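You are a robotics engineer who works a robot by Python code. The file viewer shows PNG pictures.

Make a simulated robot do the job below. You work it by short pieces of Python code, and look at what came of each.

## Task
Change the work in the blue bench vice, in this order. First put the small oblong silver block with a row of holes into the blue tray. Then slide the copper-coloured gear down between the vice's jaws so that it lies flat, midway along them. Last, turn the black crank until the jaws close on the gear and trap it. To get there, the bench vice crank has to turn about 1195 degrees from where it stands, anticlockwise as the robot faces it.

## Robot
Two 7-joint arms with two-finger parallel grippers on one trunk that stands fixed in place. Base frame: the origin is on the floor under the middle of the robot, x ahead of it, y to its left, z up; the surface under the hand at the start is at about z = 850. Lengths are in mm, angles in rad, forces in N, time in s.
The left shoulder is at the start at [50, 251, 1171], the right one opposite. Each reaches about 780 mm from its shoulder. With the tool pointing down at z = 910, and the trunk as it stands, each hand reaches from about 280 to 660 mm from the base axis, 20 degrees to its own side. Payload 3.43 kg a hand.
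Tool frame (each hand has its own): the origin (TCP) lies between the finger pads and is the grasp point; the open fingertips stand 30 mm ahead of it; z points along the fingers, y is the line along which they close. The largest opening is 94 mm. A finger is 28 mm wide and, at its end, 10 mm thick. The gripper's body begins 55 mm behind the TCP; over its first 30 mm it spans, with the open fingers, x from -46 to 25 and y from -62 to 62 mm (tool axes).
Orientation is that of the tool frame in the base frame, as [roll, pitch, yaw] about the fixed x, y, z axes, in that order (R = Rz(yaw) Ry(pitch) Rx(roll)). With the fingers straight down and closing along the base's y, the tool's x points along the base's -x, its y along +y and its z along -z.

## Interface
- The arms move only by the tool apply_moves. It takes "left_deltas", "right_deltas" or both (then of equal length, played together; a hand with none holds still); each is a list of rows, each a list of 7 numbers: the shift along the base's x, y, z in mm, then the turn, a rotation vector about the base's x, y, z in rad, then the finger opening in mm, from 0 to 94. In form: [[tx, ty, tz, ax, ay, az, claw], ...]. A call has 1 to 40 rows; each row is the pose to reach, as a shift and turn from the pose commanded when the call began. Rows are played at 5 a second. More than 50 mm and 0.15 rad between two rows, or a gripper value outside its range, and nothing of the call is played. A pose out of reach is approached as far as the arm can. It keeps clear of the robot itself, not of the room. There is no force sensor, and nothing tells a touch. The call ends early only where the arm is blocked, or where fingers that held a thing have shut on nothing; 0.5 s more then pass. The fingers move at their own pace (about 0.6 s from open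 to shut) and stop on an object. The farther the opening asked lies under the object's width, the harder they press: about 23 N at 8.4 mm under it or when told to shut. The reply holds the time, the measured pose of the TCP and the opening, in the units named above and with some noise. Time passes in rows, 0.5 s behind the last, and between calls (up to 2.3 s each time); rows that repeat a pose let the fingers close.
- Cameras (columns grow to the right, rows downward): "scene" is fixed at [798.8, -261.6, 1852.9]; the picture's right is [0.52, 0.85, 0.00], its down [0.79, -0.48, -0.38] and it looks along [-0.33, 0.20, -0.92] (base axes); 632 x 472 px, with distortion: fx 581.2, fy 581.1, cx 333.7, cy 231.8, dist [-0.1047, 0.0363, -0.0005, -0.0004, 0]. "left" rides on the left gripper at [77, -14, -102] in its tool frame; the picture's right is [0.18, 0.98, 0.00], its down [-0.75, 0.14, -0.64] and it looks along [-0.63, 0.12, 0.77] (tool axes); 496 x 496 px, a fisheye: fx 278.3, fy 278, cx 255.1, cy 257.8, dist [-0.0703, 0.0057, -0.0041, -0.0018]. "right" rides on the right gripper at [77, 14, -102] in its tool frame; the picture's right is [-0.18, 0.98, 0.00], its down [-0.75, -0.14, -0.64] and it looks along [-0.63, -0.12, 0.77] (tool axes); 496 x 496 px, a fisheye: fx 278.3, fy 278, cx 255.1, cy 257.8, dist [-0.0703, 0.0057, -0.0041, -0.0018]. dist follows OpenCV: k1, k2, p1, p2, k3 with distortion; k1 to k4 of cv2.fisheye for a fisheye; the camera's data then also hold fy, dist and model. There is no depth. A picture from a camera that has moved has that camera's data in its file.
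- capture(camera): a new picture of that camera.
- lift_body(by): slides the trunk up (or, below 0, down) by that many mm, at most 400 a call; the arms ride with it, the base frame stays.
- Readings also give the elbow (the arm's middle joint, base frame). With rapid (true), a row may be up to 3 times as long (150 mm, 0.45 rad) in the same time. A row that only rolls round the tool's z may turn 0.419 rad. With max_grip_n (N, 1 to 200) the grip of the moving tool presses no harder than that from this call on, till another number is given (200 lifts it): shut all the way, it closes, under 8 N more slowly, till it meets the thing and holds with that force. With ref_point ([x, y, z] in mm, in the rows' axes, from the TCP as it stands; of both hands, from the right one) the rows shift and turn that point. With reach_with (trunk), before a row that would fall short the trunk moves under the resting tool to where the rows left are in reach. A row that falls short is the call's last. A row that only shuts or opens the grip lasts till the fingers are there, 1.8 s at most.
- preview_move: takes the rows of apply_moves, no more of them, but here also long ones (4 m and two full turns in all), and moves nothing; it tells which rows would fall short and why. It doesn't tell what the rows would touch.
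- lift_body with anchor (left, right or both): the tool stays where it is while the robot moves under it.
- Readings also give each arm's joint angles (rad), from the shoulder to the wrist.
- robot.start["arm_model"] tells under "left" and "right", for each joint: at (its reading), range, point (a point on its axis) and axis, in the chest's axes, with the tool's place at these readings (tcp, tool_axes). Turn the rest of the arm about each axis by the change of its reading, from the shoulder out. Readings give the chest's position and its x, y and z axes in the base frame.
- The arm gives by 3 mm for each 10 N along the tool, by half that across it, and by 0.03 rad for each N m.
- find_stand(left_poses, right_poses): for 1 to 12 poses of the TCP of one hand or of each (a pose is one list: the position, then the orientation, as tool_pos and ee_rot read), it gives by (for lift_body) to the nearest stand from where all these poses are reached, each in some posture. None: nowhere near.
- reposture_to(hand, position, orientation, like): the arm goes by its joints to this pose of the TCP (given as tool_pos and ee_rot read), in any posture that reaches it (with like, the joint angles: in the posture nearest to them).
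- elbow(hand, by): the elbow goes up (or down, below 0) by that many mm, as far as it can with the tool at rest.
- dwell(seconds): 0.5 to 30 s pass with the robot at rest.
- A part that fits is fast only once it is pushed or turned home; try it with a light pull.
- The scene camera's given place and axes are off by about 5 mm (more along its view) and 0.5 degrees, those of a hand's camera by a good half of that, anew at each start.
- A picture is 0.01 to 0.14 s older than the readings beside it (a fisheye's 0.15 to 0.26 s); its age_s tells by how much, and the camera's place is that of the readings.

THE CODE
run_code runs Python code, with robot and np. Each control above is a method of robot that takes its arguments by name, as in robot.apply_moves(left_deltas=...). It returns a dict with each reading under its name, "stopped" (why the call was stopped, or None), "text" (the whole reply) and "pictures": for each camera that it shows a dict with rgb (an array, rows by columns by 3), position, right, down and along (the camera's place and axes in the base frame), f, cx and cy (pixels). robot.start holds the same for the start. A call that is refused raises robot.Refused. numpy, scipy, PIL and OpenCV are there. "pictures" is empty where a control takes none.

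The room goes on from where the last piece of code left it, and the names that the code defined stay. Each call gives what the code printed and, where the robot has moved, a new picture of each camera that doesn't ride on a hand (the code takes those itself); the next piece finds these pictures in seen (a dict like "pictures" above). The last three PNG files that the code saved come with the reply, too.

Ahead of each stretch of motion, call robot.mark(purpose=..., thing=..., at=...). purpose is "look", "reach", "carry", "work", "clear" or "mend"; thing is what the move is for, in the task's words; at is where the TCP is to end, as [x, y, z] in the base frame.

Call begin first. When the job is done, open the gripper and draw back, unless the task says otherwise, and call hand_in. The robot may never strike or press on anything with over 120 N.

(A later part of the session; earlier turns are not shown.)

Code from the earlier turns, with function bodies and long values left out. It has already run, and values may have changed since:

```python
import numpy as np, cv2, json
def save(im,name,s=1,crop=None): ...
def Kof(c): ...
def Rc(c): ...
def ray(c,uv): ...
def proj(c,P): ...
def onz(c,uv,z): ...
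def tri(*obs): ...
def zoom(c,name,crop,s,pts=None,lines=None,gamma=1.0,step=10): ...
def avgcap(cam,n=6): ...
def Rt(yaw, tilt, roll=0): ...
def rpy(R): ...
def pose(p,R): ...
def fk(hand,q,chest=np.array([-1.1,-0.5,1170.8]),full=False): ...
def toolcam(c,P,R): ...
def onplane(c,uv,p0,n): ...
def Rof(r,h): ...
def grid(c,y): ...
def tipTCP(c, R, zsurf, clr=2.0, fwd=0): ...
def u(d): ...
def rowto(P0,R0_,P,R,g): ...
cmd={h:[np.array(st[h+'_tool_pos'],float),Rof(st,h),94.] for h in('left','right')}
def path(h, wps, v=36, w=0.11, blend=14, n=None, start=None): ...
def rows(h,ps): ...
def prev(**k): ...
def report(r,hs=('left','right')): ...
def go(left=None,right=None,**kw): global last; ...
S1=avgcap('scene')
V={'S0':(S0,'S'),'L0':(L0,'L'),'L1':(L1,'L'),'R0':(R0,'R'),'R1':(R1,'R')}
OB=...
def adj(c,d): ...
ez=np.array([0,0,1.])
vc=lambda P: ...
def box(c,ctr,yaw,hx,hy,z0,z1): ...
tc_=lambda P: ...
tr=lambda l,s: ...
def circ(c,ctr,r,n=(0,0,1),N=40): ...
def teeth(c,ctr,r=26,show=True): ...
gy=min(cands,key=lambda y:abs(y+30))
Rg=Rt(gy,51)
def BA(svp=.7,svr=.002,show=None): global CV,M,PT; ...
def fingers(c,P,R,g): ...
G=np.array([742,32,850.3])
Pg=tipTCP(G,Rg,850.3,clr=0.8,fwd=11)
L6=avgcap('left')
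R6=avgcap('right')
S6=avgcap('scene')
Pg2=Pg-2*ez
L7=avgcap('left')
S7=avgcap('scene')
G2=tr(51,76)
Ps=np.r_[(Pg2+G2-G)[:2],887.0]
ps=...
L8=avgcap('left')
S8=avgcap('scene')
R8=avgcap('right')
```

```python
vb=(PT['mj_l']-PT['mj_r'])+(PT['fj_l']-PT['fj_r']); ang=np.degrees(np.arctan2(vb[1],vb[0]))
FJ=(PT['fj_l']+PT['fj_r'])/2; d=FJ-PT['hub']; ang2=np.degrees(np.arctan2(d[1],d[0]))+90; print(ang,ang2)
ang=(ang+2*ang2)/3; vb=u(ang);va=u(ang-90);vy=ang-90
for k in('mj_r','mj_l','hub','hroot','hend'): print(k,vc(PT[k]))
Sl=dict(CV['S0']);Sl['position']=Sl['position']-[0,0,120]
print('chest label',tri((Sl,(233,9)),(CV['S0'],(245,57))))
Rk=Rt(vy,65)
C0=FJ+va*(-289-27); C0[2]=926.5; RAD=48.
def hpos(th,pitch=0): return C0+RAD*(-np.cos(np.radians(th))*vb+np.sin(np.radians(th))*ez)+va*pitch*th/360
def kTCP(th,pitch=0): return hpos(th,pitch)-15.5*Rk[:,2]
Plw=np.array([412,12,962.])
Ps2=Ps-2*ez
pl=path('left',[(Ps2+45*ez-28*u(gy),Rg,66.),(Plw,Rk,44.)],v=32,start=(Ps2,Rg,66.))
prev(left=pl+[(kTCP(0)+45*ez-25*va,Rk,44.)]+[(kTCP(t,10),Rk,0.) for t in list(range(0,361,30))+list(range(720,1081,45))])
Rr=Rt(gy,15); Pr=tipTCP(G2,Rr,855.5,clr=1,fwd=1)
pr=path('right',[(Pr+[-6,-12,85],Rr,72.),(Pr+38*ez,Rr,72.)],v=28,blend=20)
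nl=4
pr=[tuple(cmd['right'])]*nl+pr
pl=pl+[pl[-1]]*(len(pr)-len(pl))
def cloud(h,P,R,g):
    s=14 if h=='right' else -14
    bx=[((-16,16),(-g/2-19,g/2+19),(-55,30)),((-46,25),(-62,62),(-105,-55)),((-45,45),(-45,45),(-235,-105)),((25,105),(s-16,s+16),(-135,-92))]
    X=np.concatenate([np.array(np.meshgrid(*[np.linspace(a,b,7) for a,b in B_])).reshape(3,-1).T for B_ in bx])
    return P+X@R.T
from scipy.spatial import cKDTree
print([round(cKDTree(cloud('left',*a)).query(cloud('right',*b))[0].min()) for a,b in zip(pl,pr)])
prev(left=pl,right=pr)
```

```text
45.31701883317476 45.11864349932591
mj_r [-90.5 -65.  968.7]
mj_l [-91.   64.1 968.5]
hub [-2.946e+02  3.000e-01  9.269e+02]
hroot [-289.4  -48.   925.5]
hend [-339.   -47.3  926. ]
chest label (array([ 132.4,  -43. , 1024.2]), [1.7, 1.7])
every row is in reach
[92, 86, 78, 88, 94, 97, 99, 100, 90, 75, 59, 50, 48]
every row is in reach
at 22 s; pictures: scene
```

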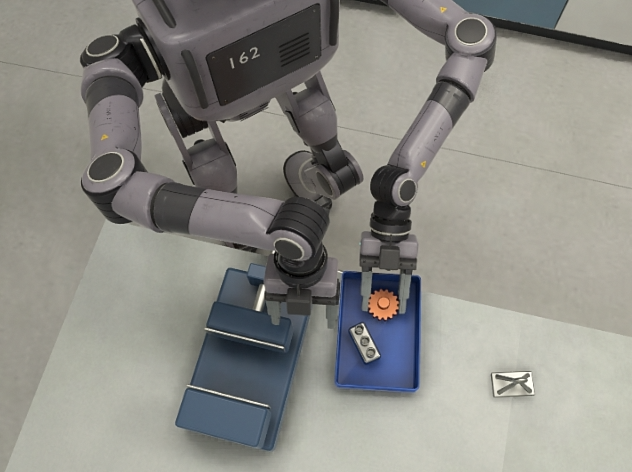

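```python
robot.mark(purpose='clear',thing='copper-coloured gear',at=[float(x) for x in Plw])
r=go(left=[(Ps2,Rg,66.)]*3)
if r['left_grip_width']>62:
    robot.mark(purpose='reach',thing='copper-coloured gear',at=[float(x) for x in Pr])
    r=go(left=pl,right=pr)
L9=avgcap('left');S9=avgcap('scene');R9=avgcap('right')
save(L9['rgb'],'l.png',2);save(R9['rgb'],'r.png',2)
zoom(R9,'r2.png',(165,70,345,230),7,gamma=.8)
```

```text
t 22.4 stopped None chest [-0.3, 0.0, 1050.9]
left [601.8, -37.9, 886.2] err [ 0.3 -0.1  1.2] [-0.    -0.001 -0.   ] grip 65.7 q [1.627, 0.215, -1.805, 1.367, 1.0, -0.654, 0.899] elbow [346.8, 298.6, 1061.0]
t 25.4 stopped None chest [-0.3, 0.0, 1051.1]
left [412.7, 10.2, 963.8] err [ 0.7 -1.8  1.8] [ 0.001 -0.002  0.004] grip 44.1 q [1.639, 0.667, -1.67, 2.332, 0.49, -0.916, 1.319] elbow [294.9, 421.4, 1067.4]
right [606.4, -41.8, 927.2] err [ 0.4 -0.7  0.1] [ 0.002 -0.002  0.003] grip 71.4 q [1.691, -0.143, -1.588, 0.585, -1.731, 1.592, -1.801] elbow [339.3, -188.7, 1086.0]
at 25 s; pictures: scene, l.png, r.png, r2.png
```

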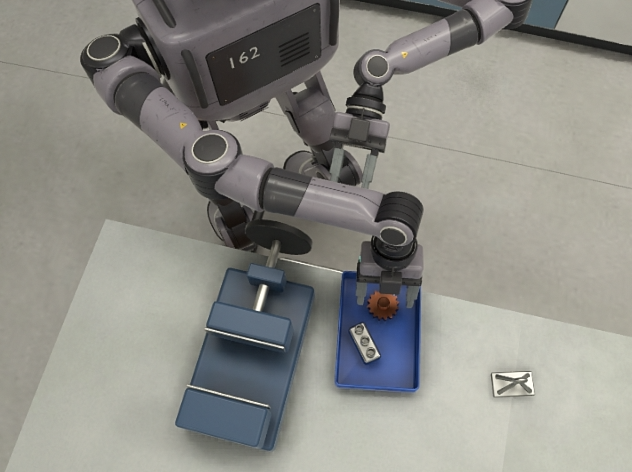

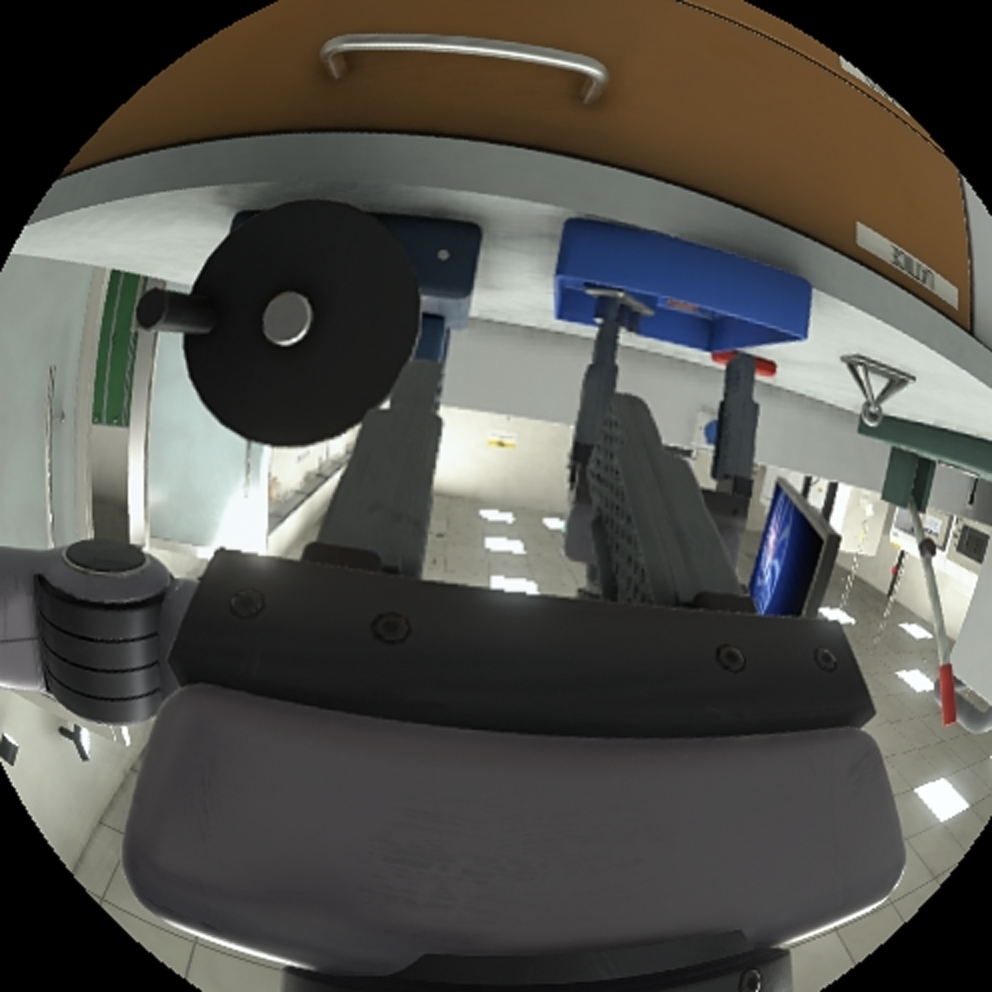

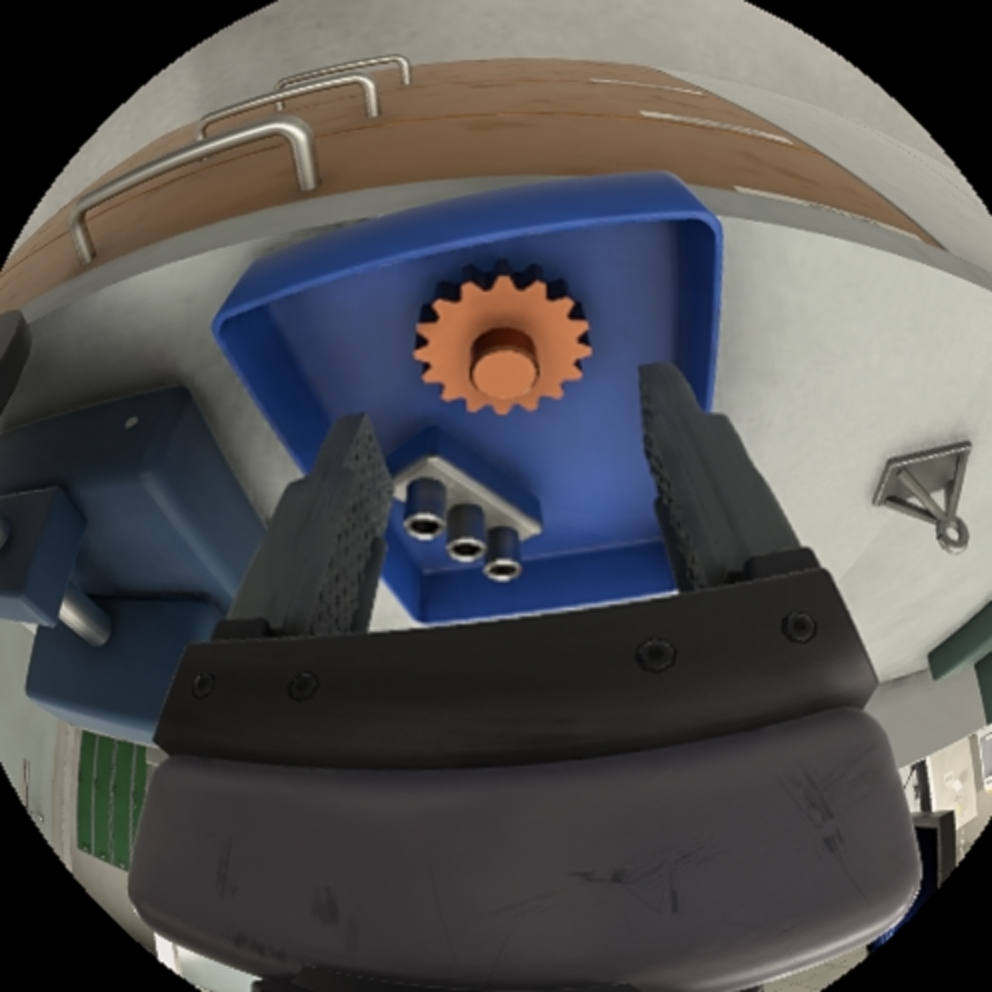

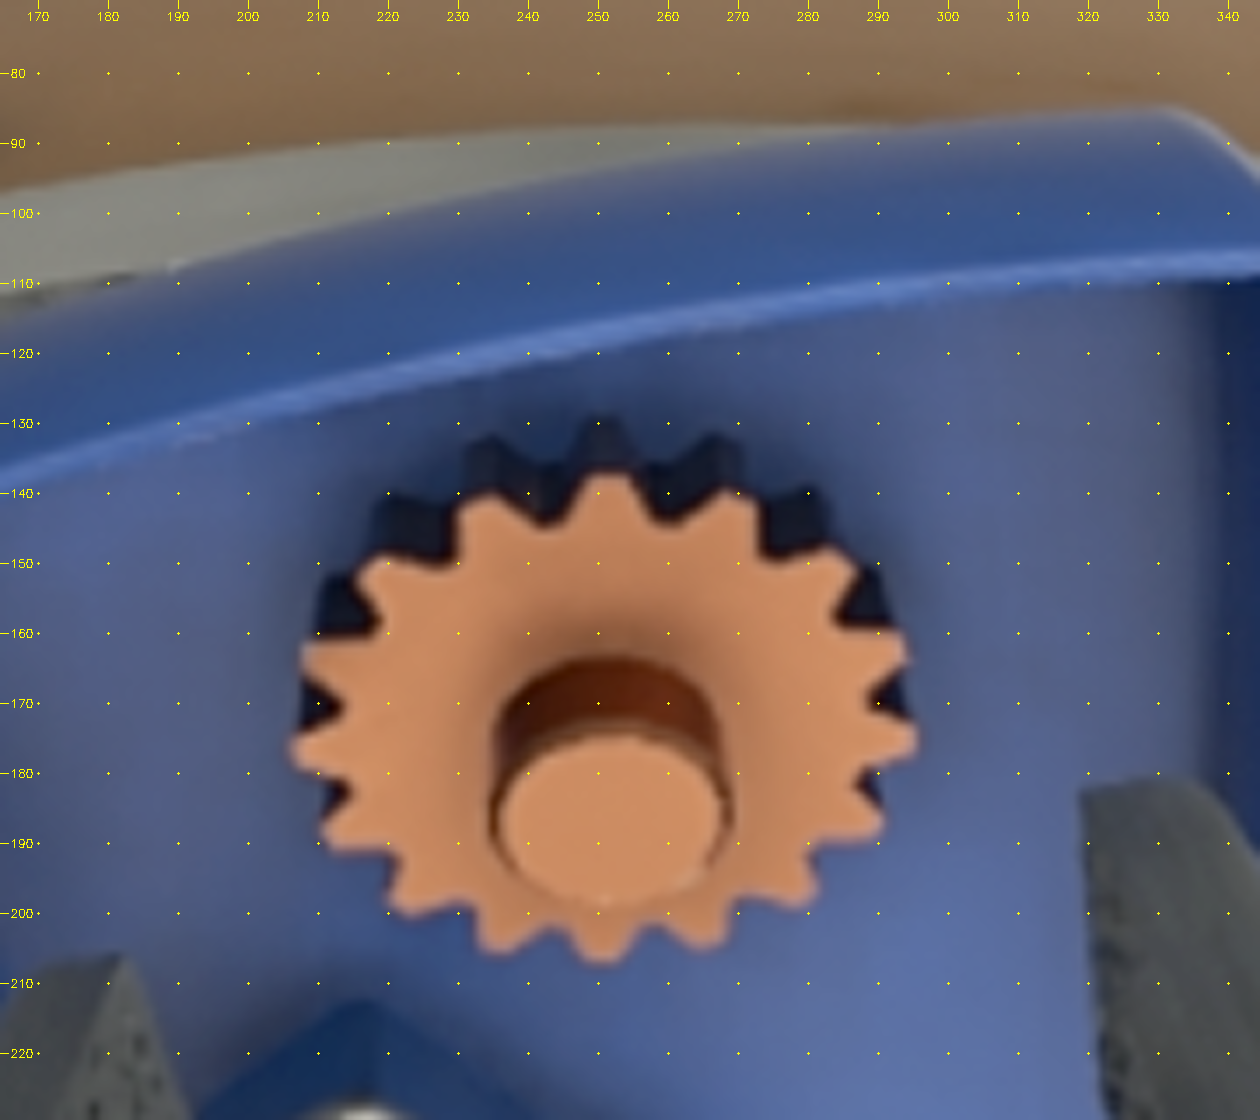

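```python
c=adj(R9,M['R'])
tips=[(251.2,137.2),(270.5,140.2),(285.3,149.3),(294.2,162),(295.3,175),(290.5,187.5),(280.5,198),(266.3,204.5),(250.5,206.8),(235,205.3),(221.5,199.3),(210.7,189),(206.2,176.5),(207.8,163),(217,150.5),(232.5,141)]
def fitc(X):
    s=np.linalg.lstsq(np.c_[2*X[:,:2],np.ones(len(X))],(X[:,:2]**2).sum(1),rcond=None)[0]; return s[:2].round(1),np.sqrt(s[2]+s[:2]@s[:2]).round(2)
for z in(864,866,868,870): print(z,fitc(np.array([onz(c,t,z) for t in tips])))
print(G2)
print([tri((c,a),(CV['S0'],OB[k]['S0'])) for k,a in(('t1',(212,262.5)),('t2',(232.5,274)),('t3',(250.8,284.7)))])
zoom(S9,'s.png',(350,270,425,340),12,gamma=.7,step=5)
zoom(L9,'l.png',(55,85,235,235),7,gamma=.5)
```

```text
864 (array([611.5, -47.1]), np.float64(28.37))
866 (array([610.4, -46.1]), np.float64(27.96))
868 (array([609.3, -45. ]), np.float64(27.56))
870 (array([608.2, -43.9]), np.float64(27.15))
[611.50198301 -45.05071231   0.        ]
[(array([ 631.1, -110.1,  888.8]), [0.5, 0.5]), (array([ 652.8, -112.4,  888.9]), [0.5, 0.5]), (array([ 674.4, -114.7,  889.6]), [0.4, 0.4])]
at 25 s; pictures: s.png, l.png
```

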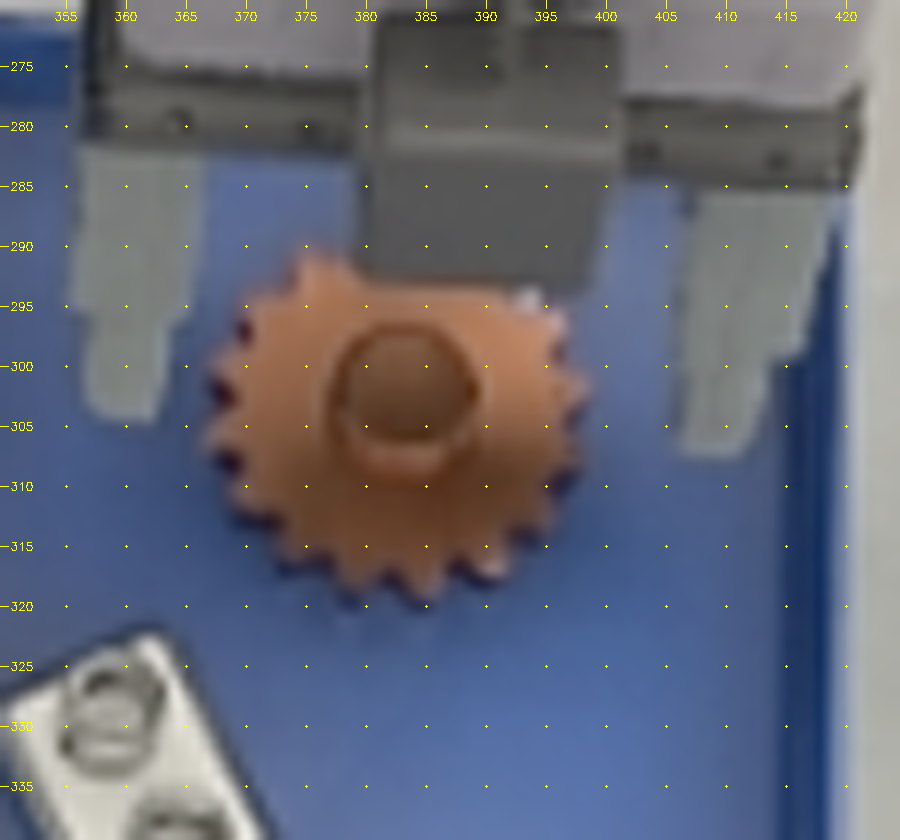

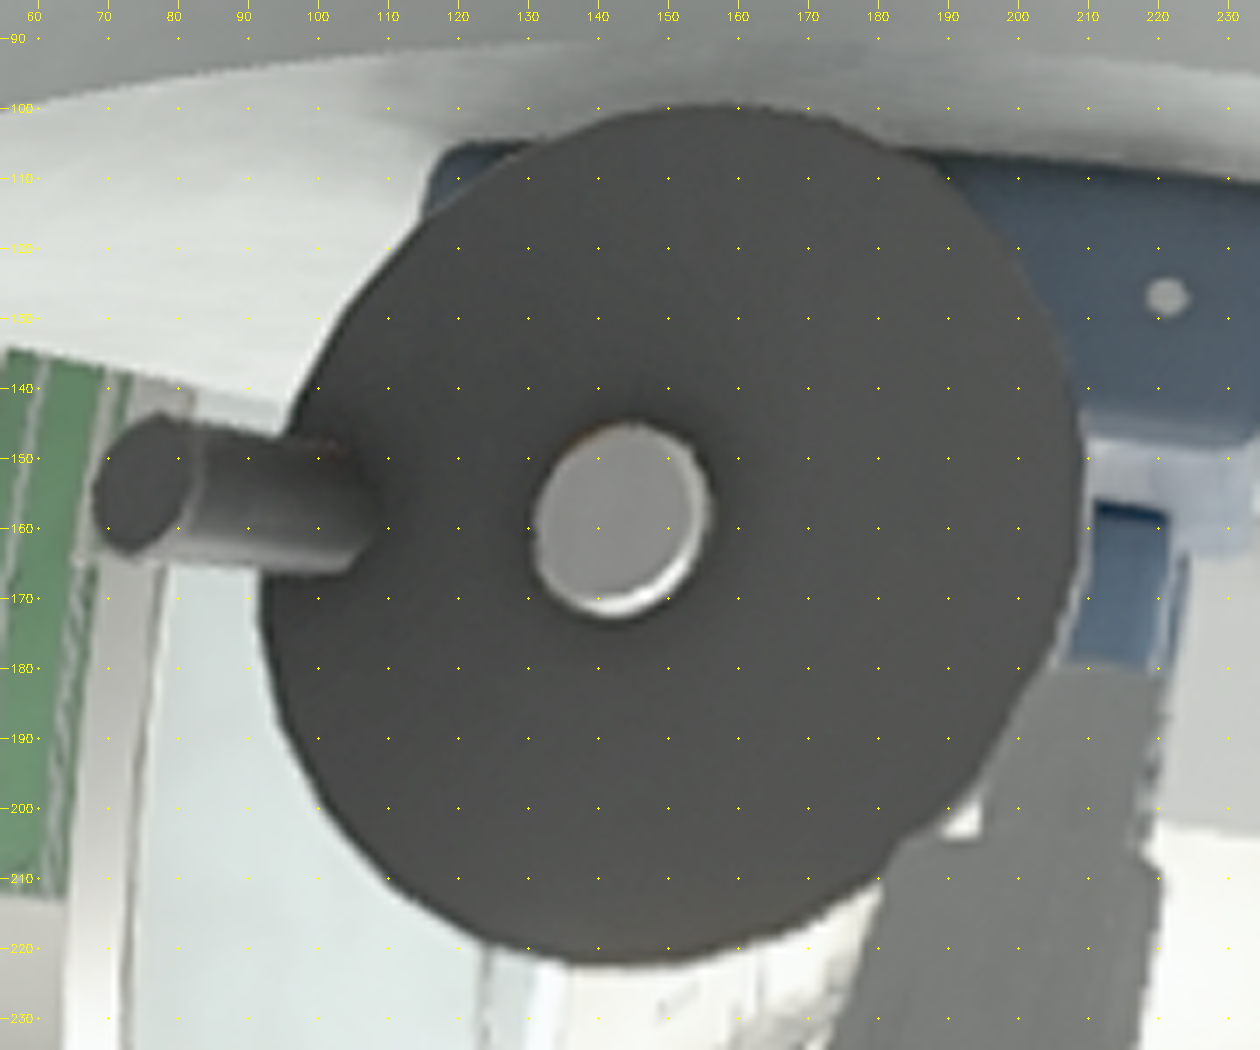

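```python
G3=np.array([610,-45.5,856.])
Pr=tipTCP(G3,Rr,856,clr=0.5,fwd=1.5)
robot.mark(purpose='reach',thing='copper-coloured gear',at=[float(x) for x in Pr])
r=go(right=path('right',[(Pr,Rr,72.)],v=15)+[(Pr,Rr,0.)])
S10=avgcap('scene',3);R10=avgcap('right')
zoom(R10,'r2.png',(155,120,355,300),6,gamma=.8)
```

```text
t 28.2 stopped None chest [-0.3, 0.0, 1051.1]
right [604.7, -41.6, 889.5] err [-0.2  0.2  0.4] [ 0.002 -0.002  0.001] grip 53.0 q [1.628, -0.106, -1.614, 0.663, -1.754, 1.538, -1.747] elbow [343.9, -198.4, 1066.0]
at 28 s; pictures: scene, r2.png
```

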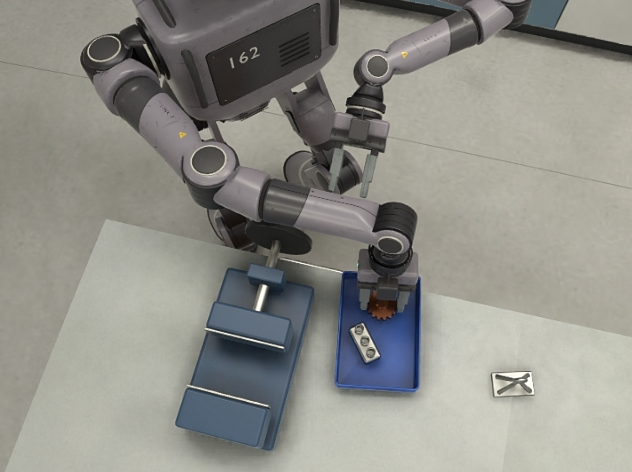

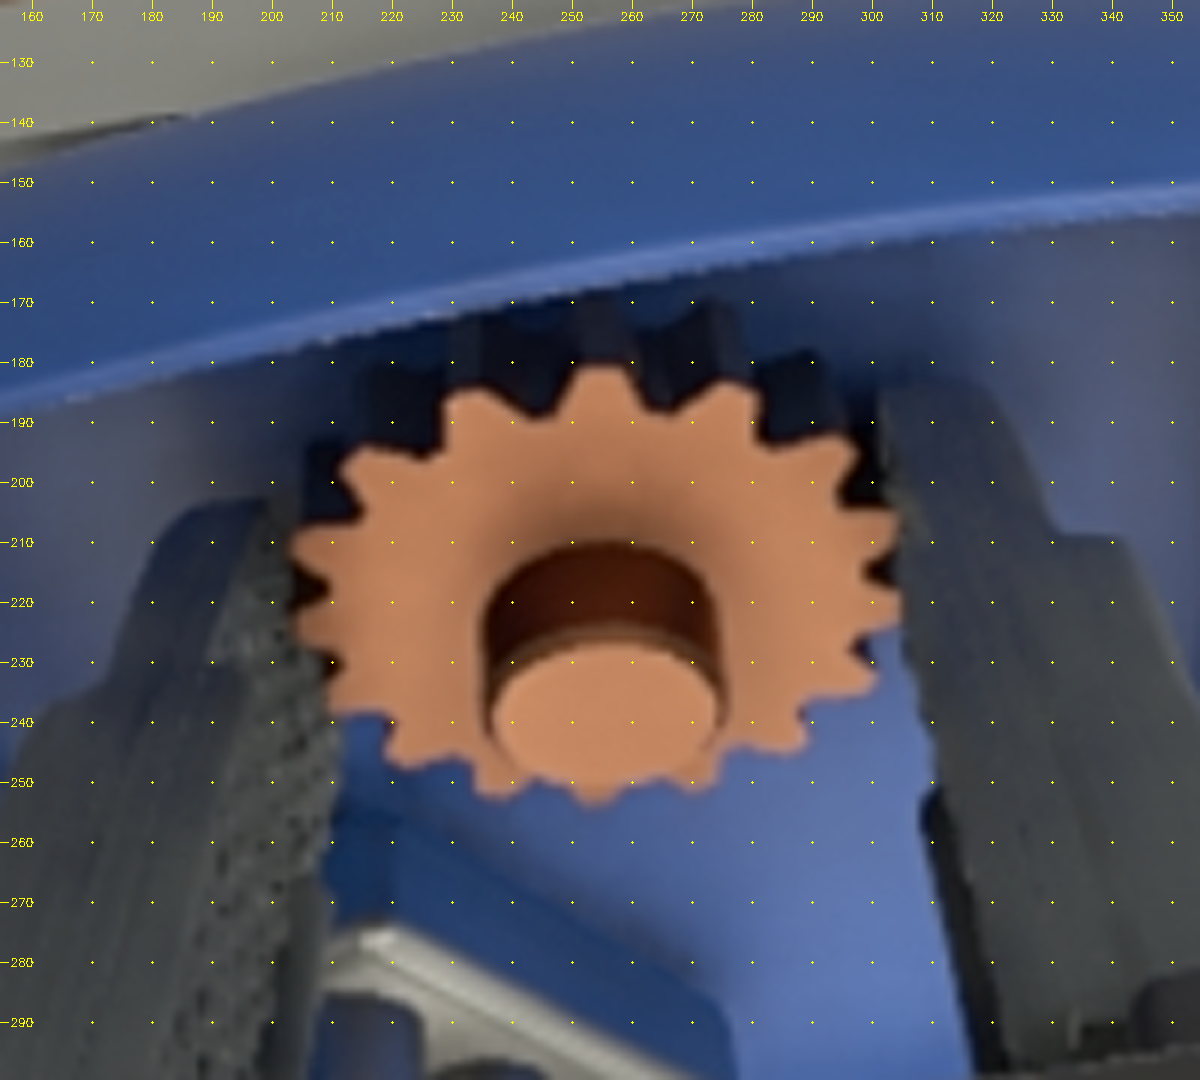

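```python
gin=Rr.T@(G3-Pr)
Rv=Rt(vy,15)
GV=FJ-34*va; GV[2]=901.1
Pv=GV-Rv@gin; print(Pv)
ps=path('right',[(Pr+[-3,-4,56],Rr,0.),(np.array([596,-150,1026.]),Rt(-40,15),0.),(Pv+92*ez,Rv,0.),(Pv+74*ez,Rv,0.)],v=30,blend=14)
for p_ in ps: print(vc(p_[0]+p_[1]@gin),end=' ')
prev(right=ps+[(Pv,Rv,0.)])
robot.mark(purpose='carry',thing='copper-coloured gear',at=[float(x) for x in Pv])
r=go(right=ps)
S11=avgcap('scene');R11=avgcap('right');L11=avgcap('left')
save(R11['rgb'],'r.png',2)
zoom(S11,'s.png',(165,290,305,440),7,gamma=.8)
```

```text
[ 600.68616081 -316.52545688  934.20124142]
[-224.6  198.   865.2] [-224.2  195.9  887.5] [-219.7  189.3  913.5] [-206.2  173.8  932.7] [-191.   156.5  950.5] [-175.7  139.2  968.4] [-160.1  121.7  985.1] [-141.4  102.7  992.5] [-120.4   82.6  993. ] [-99.3  62.4 993. ] [-78.2  42.3 993. ] [-57.2  22.1 993. ] [-40.1   5.8 989.6] [-3.5e+01  9.0e-01  9.8e+02] [-34.   -0.  975.1] every row is in reach
t 31.7 stopped None chest [-0.2, -0.2, 1051.1]
right [599.9, -316.0, 1009.2] err [-0.8  0.5  1. ] [ 0.002 -0.001  0.005] grip 53.0 q [1.838, 0.543, -1.566, 0.986, -1.707, 1.723, -1.955] elbow [305.9, -388.5, 1120.0]
at 32 s; pictures: scene, r.png, s.png
```

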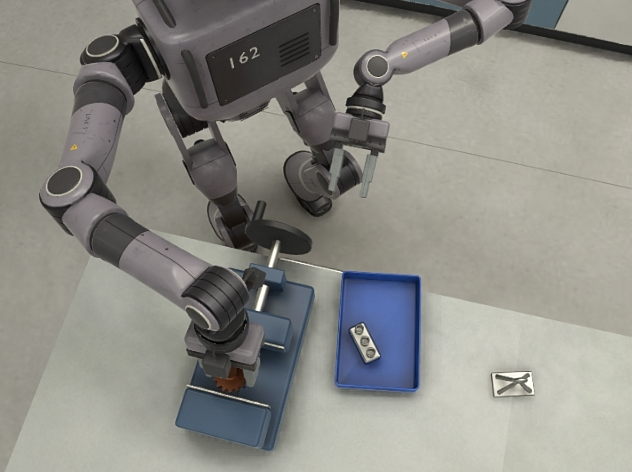

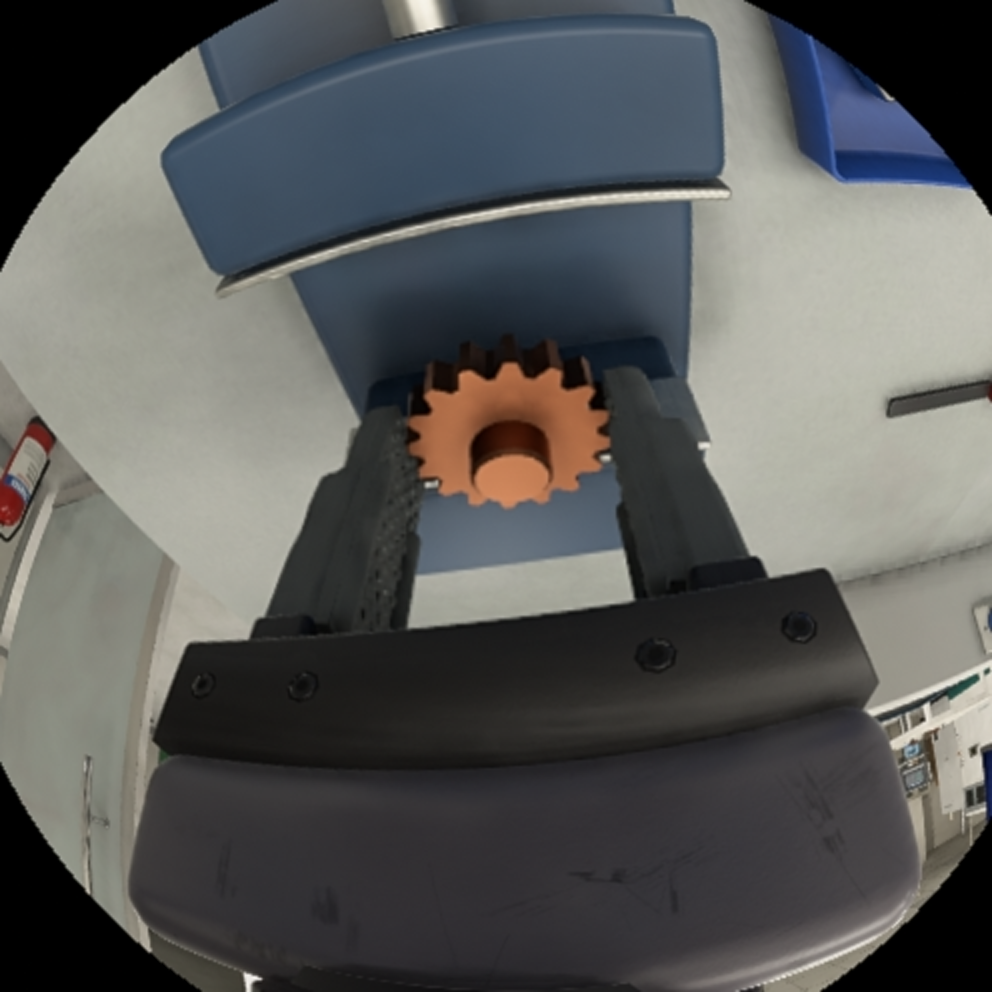

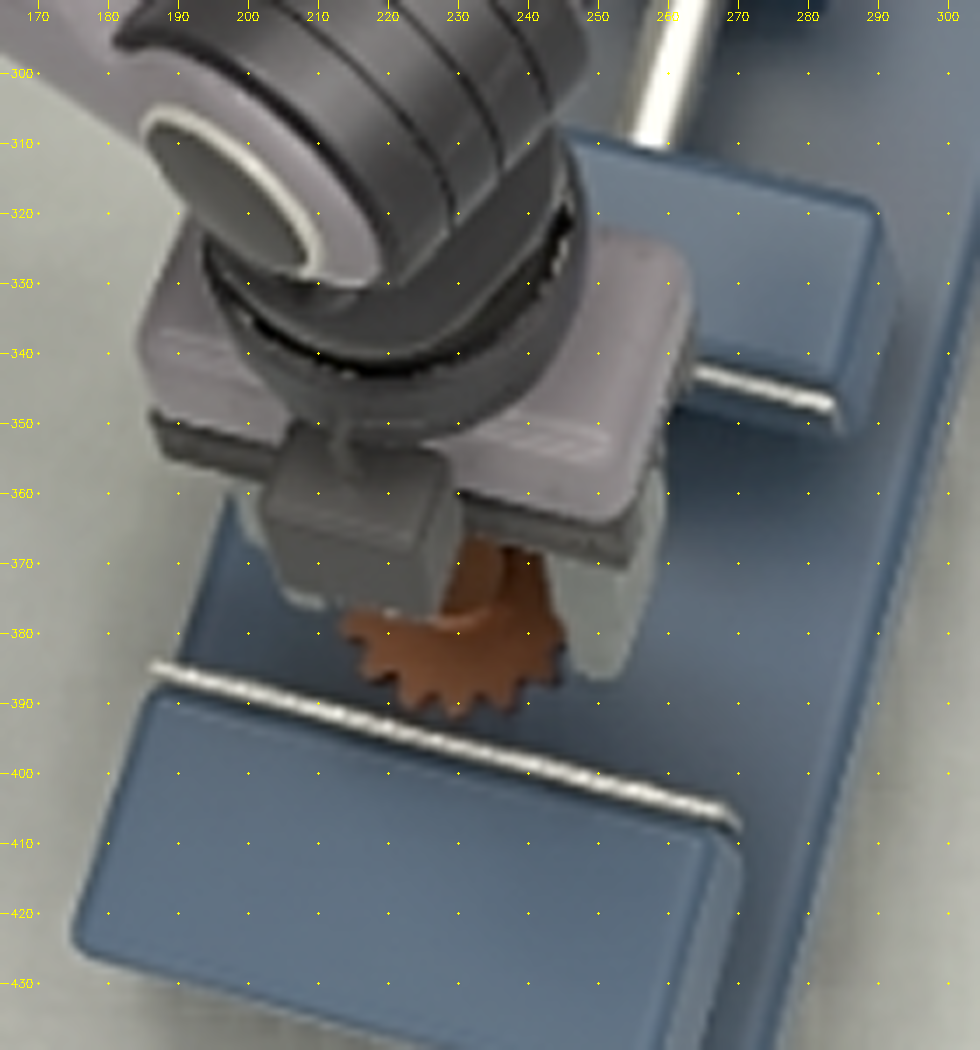

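```python
c=adj(R11,M['R'])
tips2=[(255,180.5),(278,184),(295.5,193.5),(304,207),(305,221),(300,233.5),(287.5,244),(271.5,251),(254,253.5),(236.5,252),(220.5,246),(209.5,236.5),(203,210.5),(213,196),(232.5,185)]
for z in(985,987,989):
    ctr,rr=fitc(np.array([onz(c,t,z) for t in tips2])); print(z,vc(np.r_[ctr,z]),rr)
print([vc(onz(c,uv,968.7)) for uv in[(108.5,146.5),(365,97),(354.5,223)]])
print([vc(onz(CV['S0'],uv,987)) for uv in[(223.5,391),(230,392),(236.5,391)]])
```

```text
985 [-3.23e+01 -2.00e-01  9.85e+02] 28.24
987 [-3.44e+01  1.00e-01  9.87e+02] 27.67
989 [-3.65e+01  4.00e-01  9.89e+02] 27.11
[array([-91.9, -64.9, 968.7]), array([-91.8,  62.9, 968.7]), array([-7.000e-01,  6.290e+01,  9.687e+02])]
[array([ -4.3,  -3.2, 987. ]), array([ -5.2,   6.5, 987. ]), array([ -8.9,  15.4, 987. ])]
at 32 s; pictures: none, as the robot has not moved
```

```python
Pv2=Pv-0.7*vb; Pv2[2]=933.0
r=go(right=path('right',[(Pv2,Rv,0.)],v=17))
S12=avgcap('scene');R12=avgcap('right')
save(R12['rgb'],'r.png',2)
zoom(S12,'s.png',(165,290,305,440),7,gamma=.8)
```

```text
t 33.6 stopped None chest [-0.3, 0.0, 1051.2]
right [600.3, -318.2, 936.1] err [ 0.1 -1.2  3.1] [ 0.002 -0.003  0.007] grip 53.0 q [1.712, 0.602, -1.59, 1.1, -1.745, 1.597, -1.88] elbow [305.9, -402.1, 1088.1]
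at 34 s; pictures: scene, r.png, s.png
```

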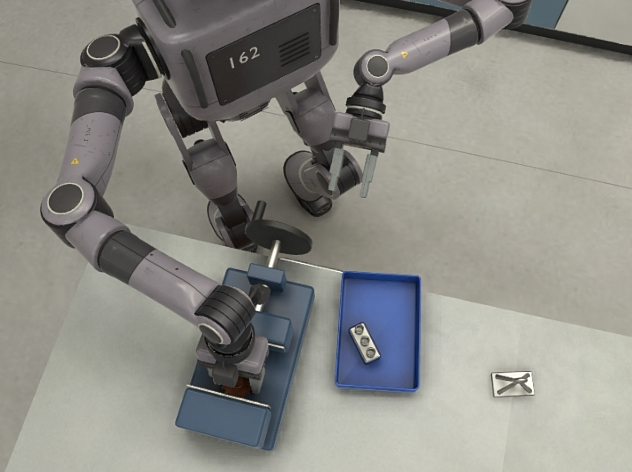

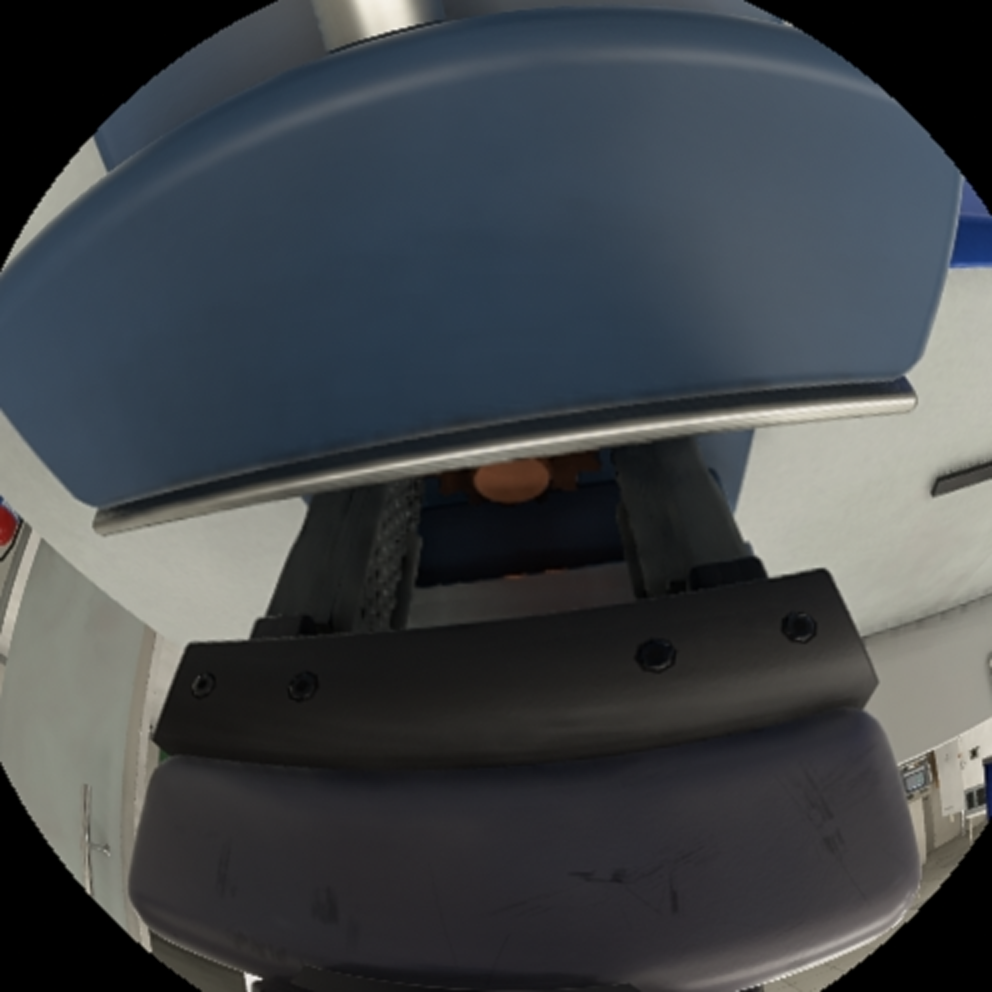

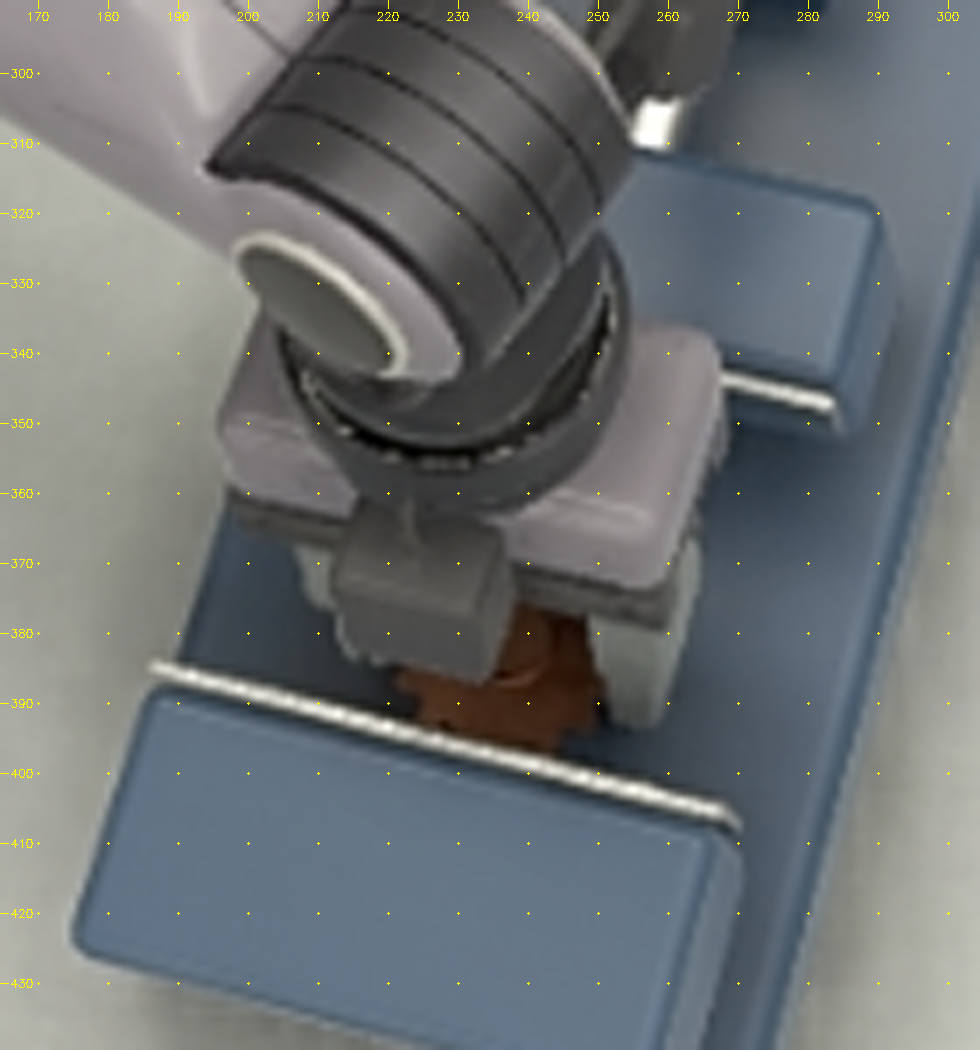

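```python
V['L9']=(L9,'L');V['L11']=(L11,'L');V['R9']=(R9,'R');V['R11']=(R11,'R');V['R12']=(R12,'R')
print(L9['position'],L11['position'],cv2.phaseCorrelate(L9['rgb'][90:230,50:230].mean(2),L11['rgb'][90:230,50:230].mean(2)))
for v_ in('L9','L11'):
    OB['hub'][v_]=(142.3,157.7);OB['hend'][v_]=(75.3,153.7);OB['hroot'][v_]=(101.8,157)
for k,a in(('t1',(212,262.5)),('t2',(232.5,274)),('t3',(250.8,284.7))): OB[k]['R9']=a
OB['mj_r']['R11']=(108.5,146.5);OB['mj_l']['R11']=(365,97);OB['fj_l']['R11']=(354.5,223)
OB['mj_r']['R12']=(47,264);OB['mj_l']['R12']=(458,201.5)
BA(show=['mj_r','mj_l','fj_r','fj_l','hub','hroot','hend'])
for k in('mj_r','mj_l','fj_r','fj_l','hub','hroot','hend'): print(k,vc(PT[k]))
c=CV['L9']
rim=[(158,99.2),(180,104.5),(200,121),(140,101.7),(120,112),(100,135.5),(91.5,170),(98,196),(112,212),(143,222.5),(170,217.5)]
for a_ in(-287,-289,-291):
    X=np.array([vc(onplane(c,t,FJ+a_*va,va)) for t in rim]); print(a_,fitc(X[:,1:]))
print([vc(onplane(c,t,PT['hend'],va)) for t in[(77.5,143.3),(73,164),(67.7,155),(82.5,152)]])
```

```text
[313.3  88.3 936.2] [313.4  88.1 936.2] ((-0.13549592172813618, 0.14625186770759058), 0.8869861556527674)
rms 0.78 max 4.6 finger [-0.5  1.6  0.1]
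S [-1.5  0.1 -2. ] [ 0.05  0.04 -0.12]
L [-2.7  1.7 -0.6] [0.03 0.13 0.06]
R [ 1.4 -2.2  2.2] [-0.27 -0.15 -0.2 ]
S0 [-0.  0.  0. -0. -0. -0.]
L0 [ 0.9 -0.3  0.2  0.5  1.4  0.2]
L1 [ 0.1 -0.4  0.3  0.4  0.5  0.5]
R0 [-0.3 -1.5  0.1  0.7  0.1 -0.1]
R1 [ 0.3  0.8  0.4 -0.2 -0.8 -0.4]
R3 [-0.8  1.  -2.1 -1.3  0.4 -0.4]
R2 [-0.6 -1.2  0.3  0.  -0.4  1.2]
L5 [-0.7 -0.6 -0.9 -0.  -1.1 -0.4]
R5 [ 0.3 -0.6  1.1  0.4 -0.3  0.5]
L9 [ 0.1  0.5  0.1 -0.3  0.  -0.1]
L11 [ 0.1  0.5  0.1 -0.3  0.  -0.1]
R9 [ 0.9  0.8  0.1 -0.4  0.5 -0.1]
R11 [ 0.5  0.7 -0.  -0.   0.2 -0.2]
R12 [ 1.   0.2  0.2 -0.1  0.5 -0.9]
mj_r [ 518.9 -327.1  968.3]
mj_l [ 609.6 -235.7  968.1]
fj_r [ 584.1 -390.3  968.5]
fj_l [ 674.  -300.   968.3]
hub [ 420.2 -137.9  924.5]
hroot [ 390.9 -175.2  924.5]
hend [ 355.3 -139.8  924.8]
mj_r [-90.8 -65.2 968.3]
mj_l [-90.9  63.6 968.1]
fj_r [ -0.  -64.  968.5]
fj_l [  0.   63.4 968.3]
hub [-2.943e+02 -5.000e-01  9.245e+02]
hroot [-288.8  -47.6  924.5]
hend [-338.9  -47.6  924.8]
-287 (array([-2.000e-01,  9.249e+02]), np.float64(59.19))
-289 (array([5.00e-01, 9.25e+02]), np.float64(58.71))
-291 (array([  1.2, 925.1]), np.float64(58.23))
[array([-338.9,  -47.3,  916.2]), array([-338.9,  -48.4,  933.2]), array([-338.9,  -56. ,  925.7]), array([-338.9,  -40.2,  923.5])]
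at 34 s; pictures: none, as the robot has not moved
```

```python
C0=FJ+va*(-289-27)-0.3*vb; C0[2]=924.8; RAD=47.5
Prw=np.array([570,-470,1060.]);Rrw=Rt(-20,15)
Pv3=Pv2.copy();Pv3[2]=936.
robot.mark(purpose='clear',thing='copper-coloured gear',at=[float(x) for x in Prw])
r=go(right=[(Pv3,Rv,68.)]*3)
pl=path('left',[(kTCP(0)+42*ez-24*va,Rk,44.),(kTCP(0),Rk,44.)],v=22,blend=10)
pr=path('right',[(Pv3+100*ez-8*va,Rv,68.),(Prw,Rrw,68.)],v=30)
pl=[tuple(cmd['left'])]*2+pl; pr=pr+[pr[-1]]*(len(pl)-len(pr))
for p_ in pl: print(vc(p_[0]),end=' ')
prev(left=pl,right=pr)
if r['right_grip_width']>63:
    robot.mark(purpose='reach',thing='black crank',at=[float(x) for x in kTCP(0)])
    r=go(left=pl,right=pr)
S13=avgcap('scene');R13=avgcap('right');L13=avgcap('left')
save(R13['rgb'],'r.png',2);zoom(L13,'l.png',(0,0,496,496),2,gamma=.6,step=50)
zoom(S13,'s.png',(165,130,345,460),4,gamma=.8)
```

```text
t 34.3 stopped None chest [-0.3, 0.0, 1051.1]
right [600.4, -317.4, 937.5] err [ 0.2 -0.4  1.5] [ 0.002 -0.004  0.002] grip 67.8 q [1.716, 0.602, -1.59, 1.1, -1.745, 1.6, -1.88] elbow [302.4, -404.1, 1086.7]
[-405.7  100.1  962. ] [-405.7  100.1  962. ] [-403.5   93.8  962.5] [-398.2   78.5  963.7] [-391.3   58.8  965.2] [-384.4   39.1  966.7] [-377.5   19.4  968.2] [-3.706e+02 -4.000e-01  9.697e+02] [-363.7  -20.1  971.2] [-356.7  -38.8  971.7] [-347.8  -47.3  962. ] [-338.2  -47.8  945.6] [-332.3  -47.8  935.2] [-330.   -47.8  931.4] every row is in reach
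t 37.4 stopped None chest [0.2, 0.2, 1053.4]
left [363.7, -145.7, 932.1] err [2.3 0.5 0.7] [ 0.    -0.002  0.002] grip 44.1 q [1.553, 0.033, -1.705, 2.051, 0.344, -1.227, 1.534] elbow [350.1, 243.0, 1041.6]
right [571.4, -471.1, 1060.7] err [ 1.4 -1.1  0.7] [0.002 0.001 0.001] grip 67.8 q [1.93, 0.789, -1.52, 0.84, -1.686, 1.726, -2.768] elbow [260.1, -448.9, 1135.3]
at 37 s; pictures: scene, r.png, l.png, s.png
```

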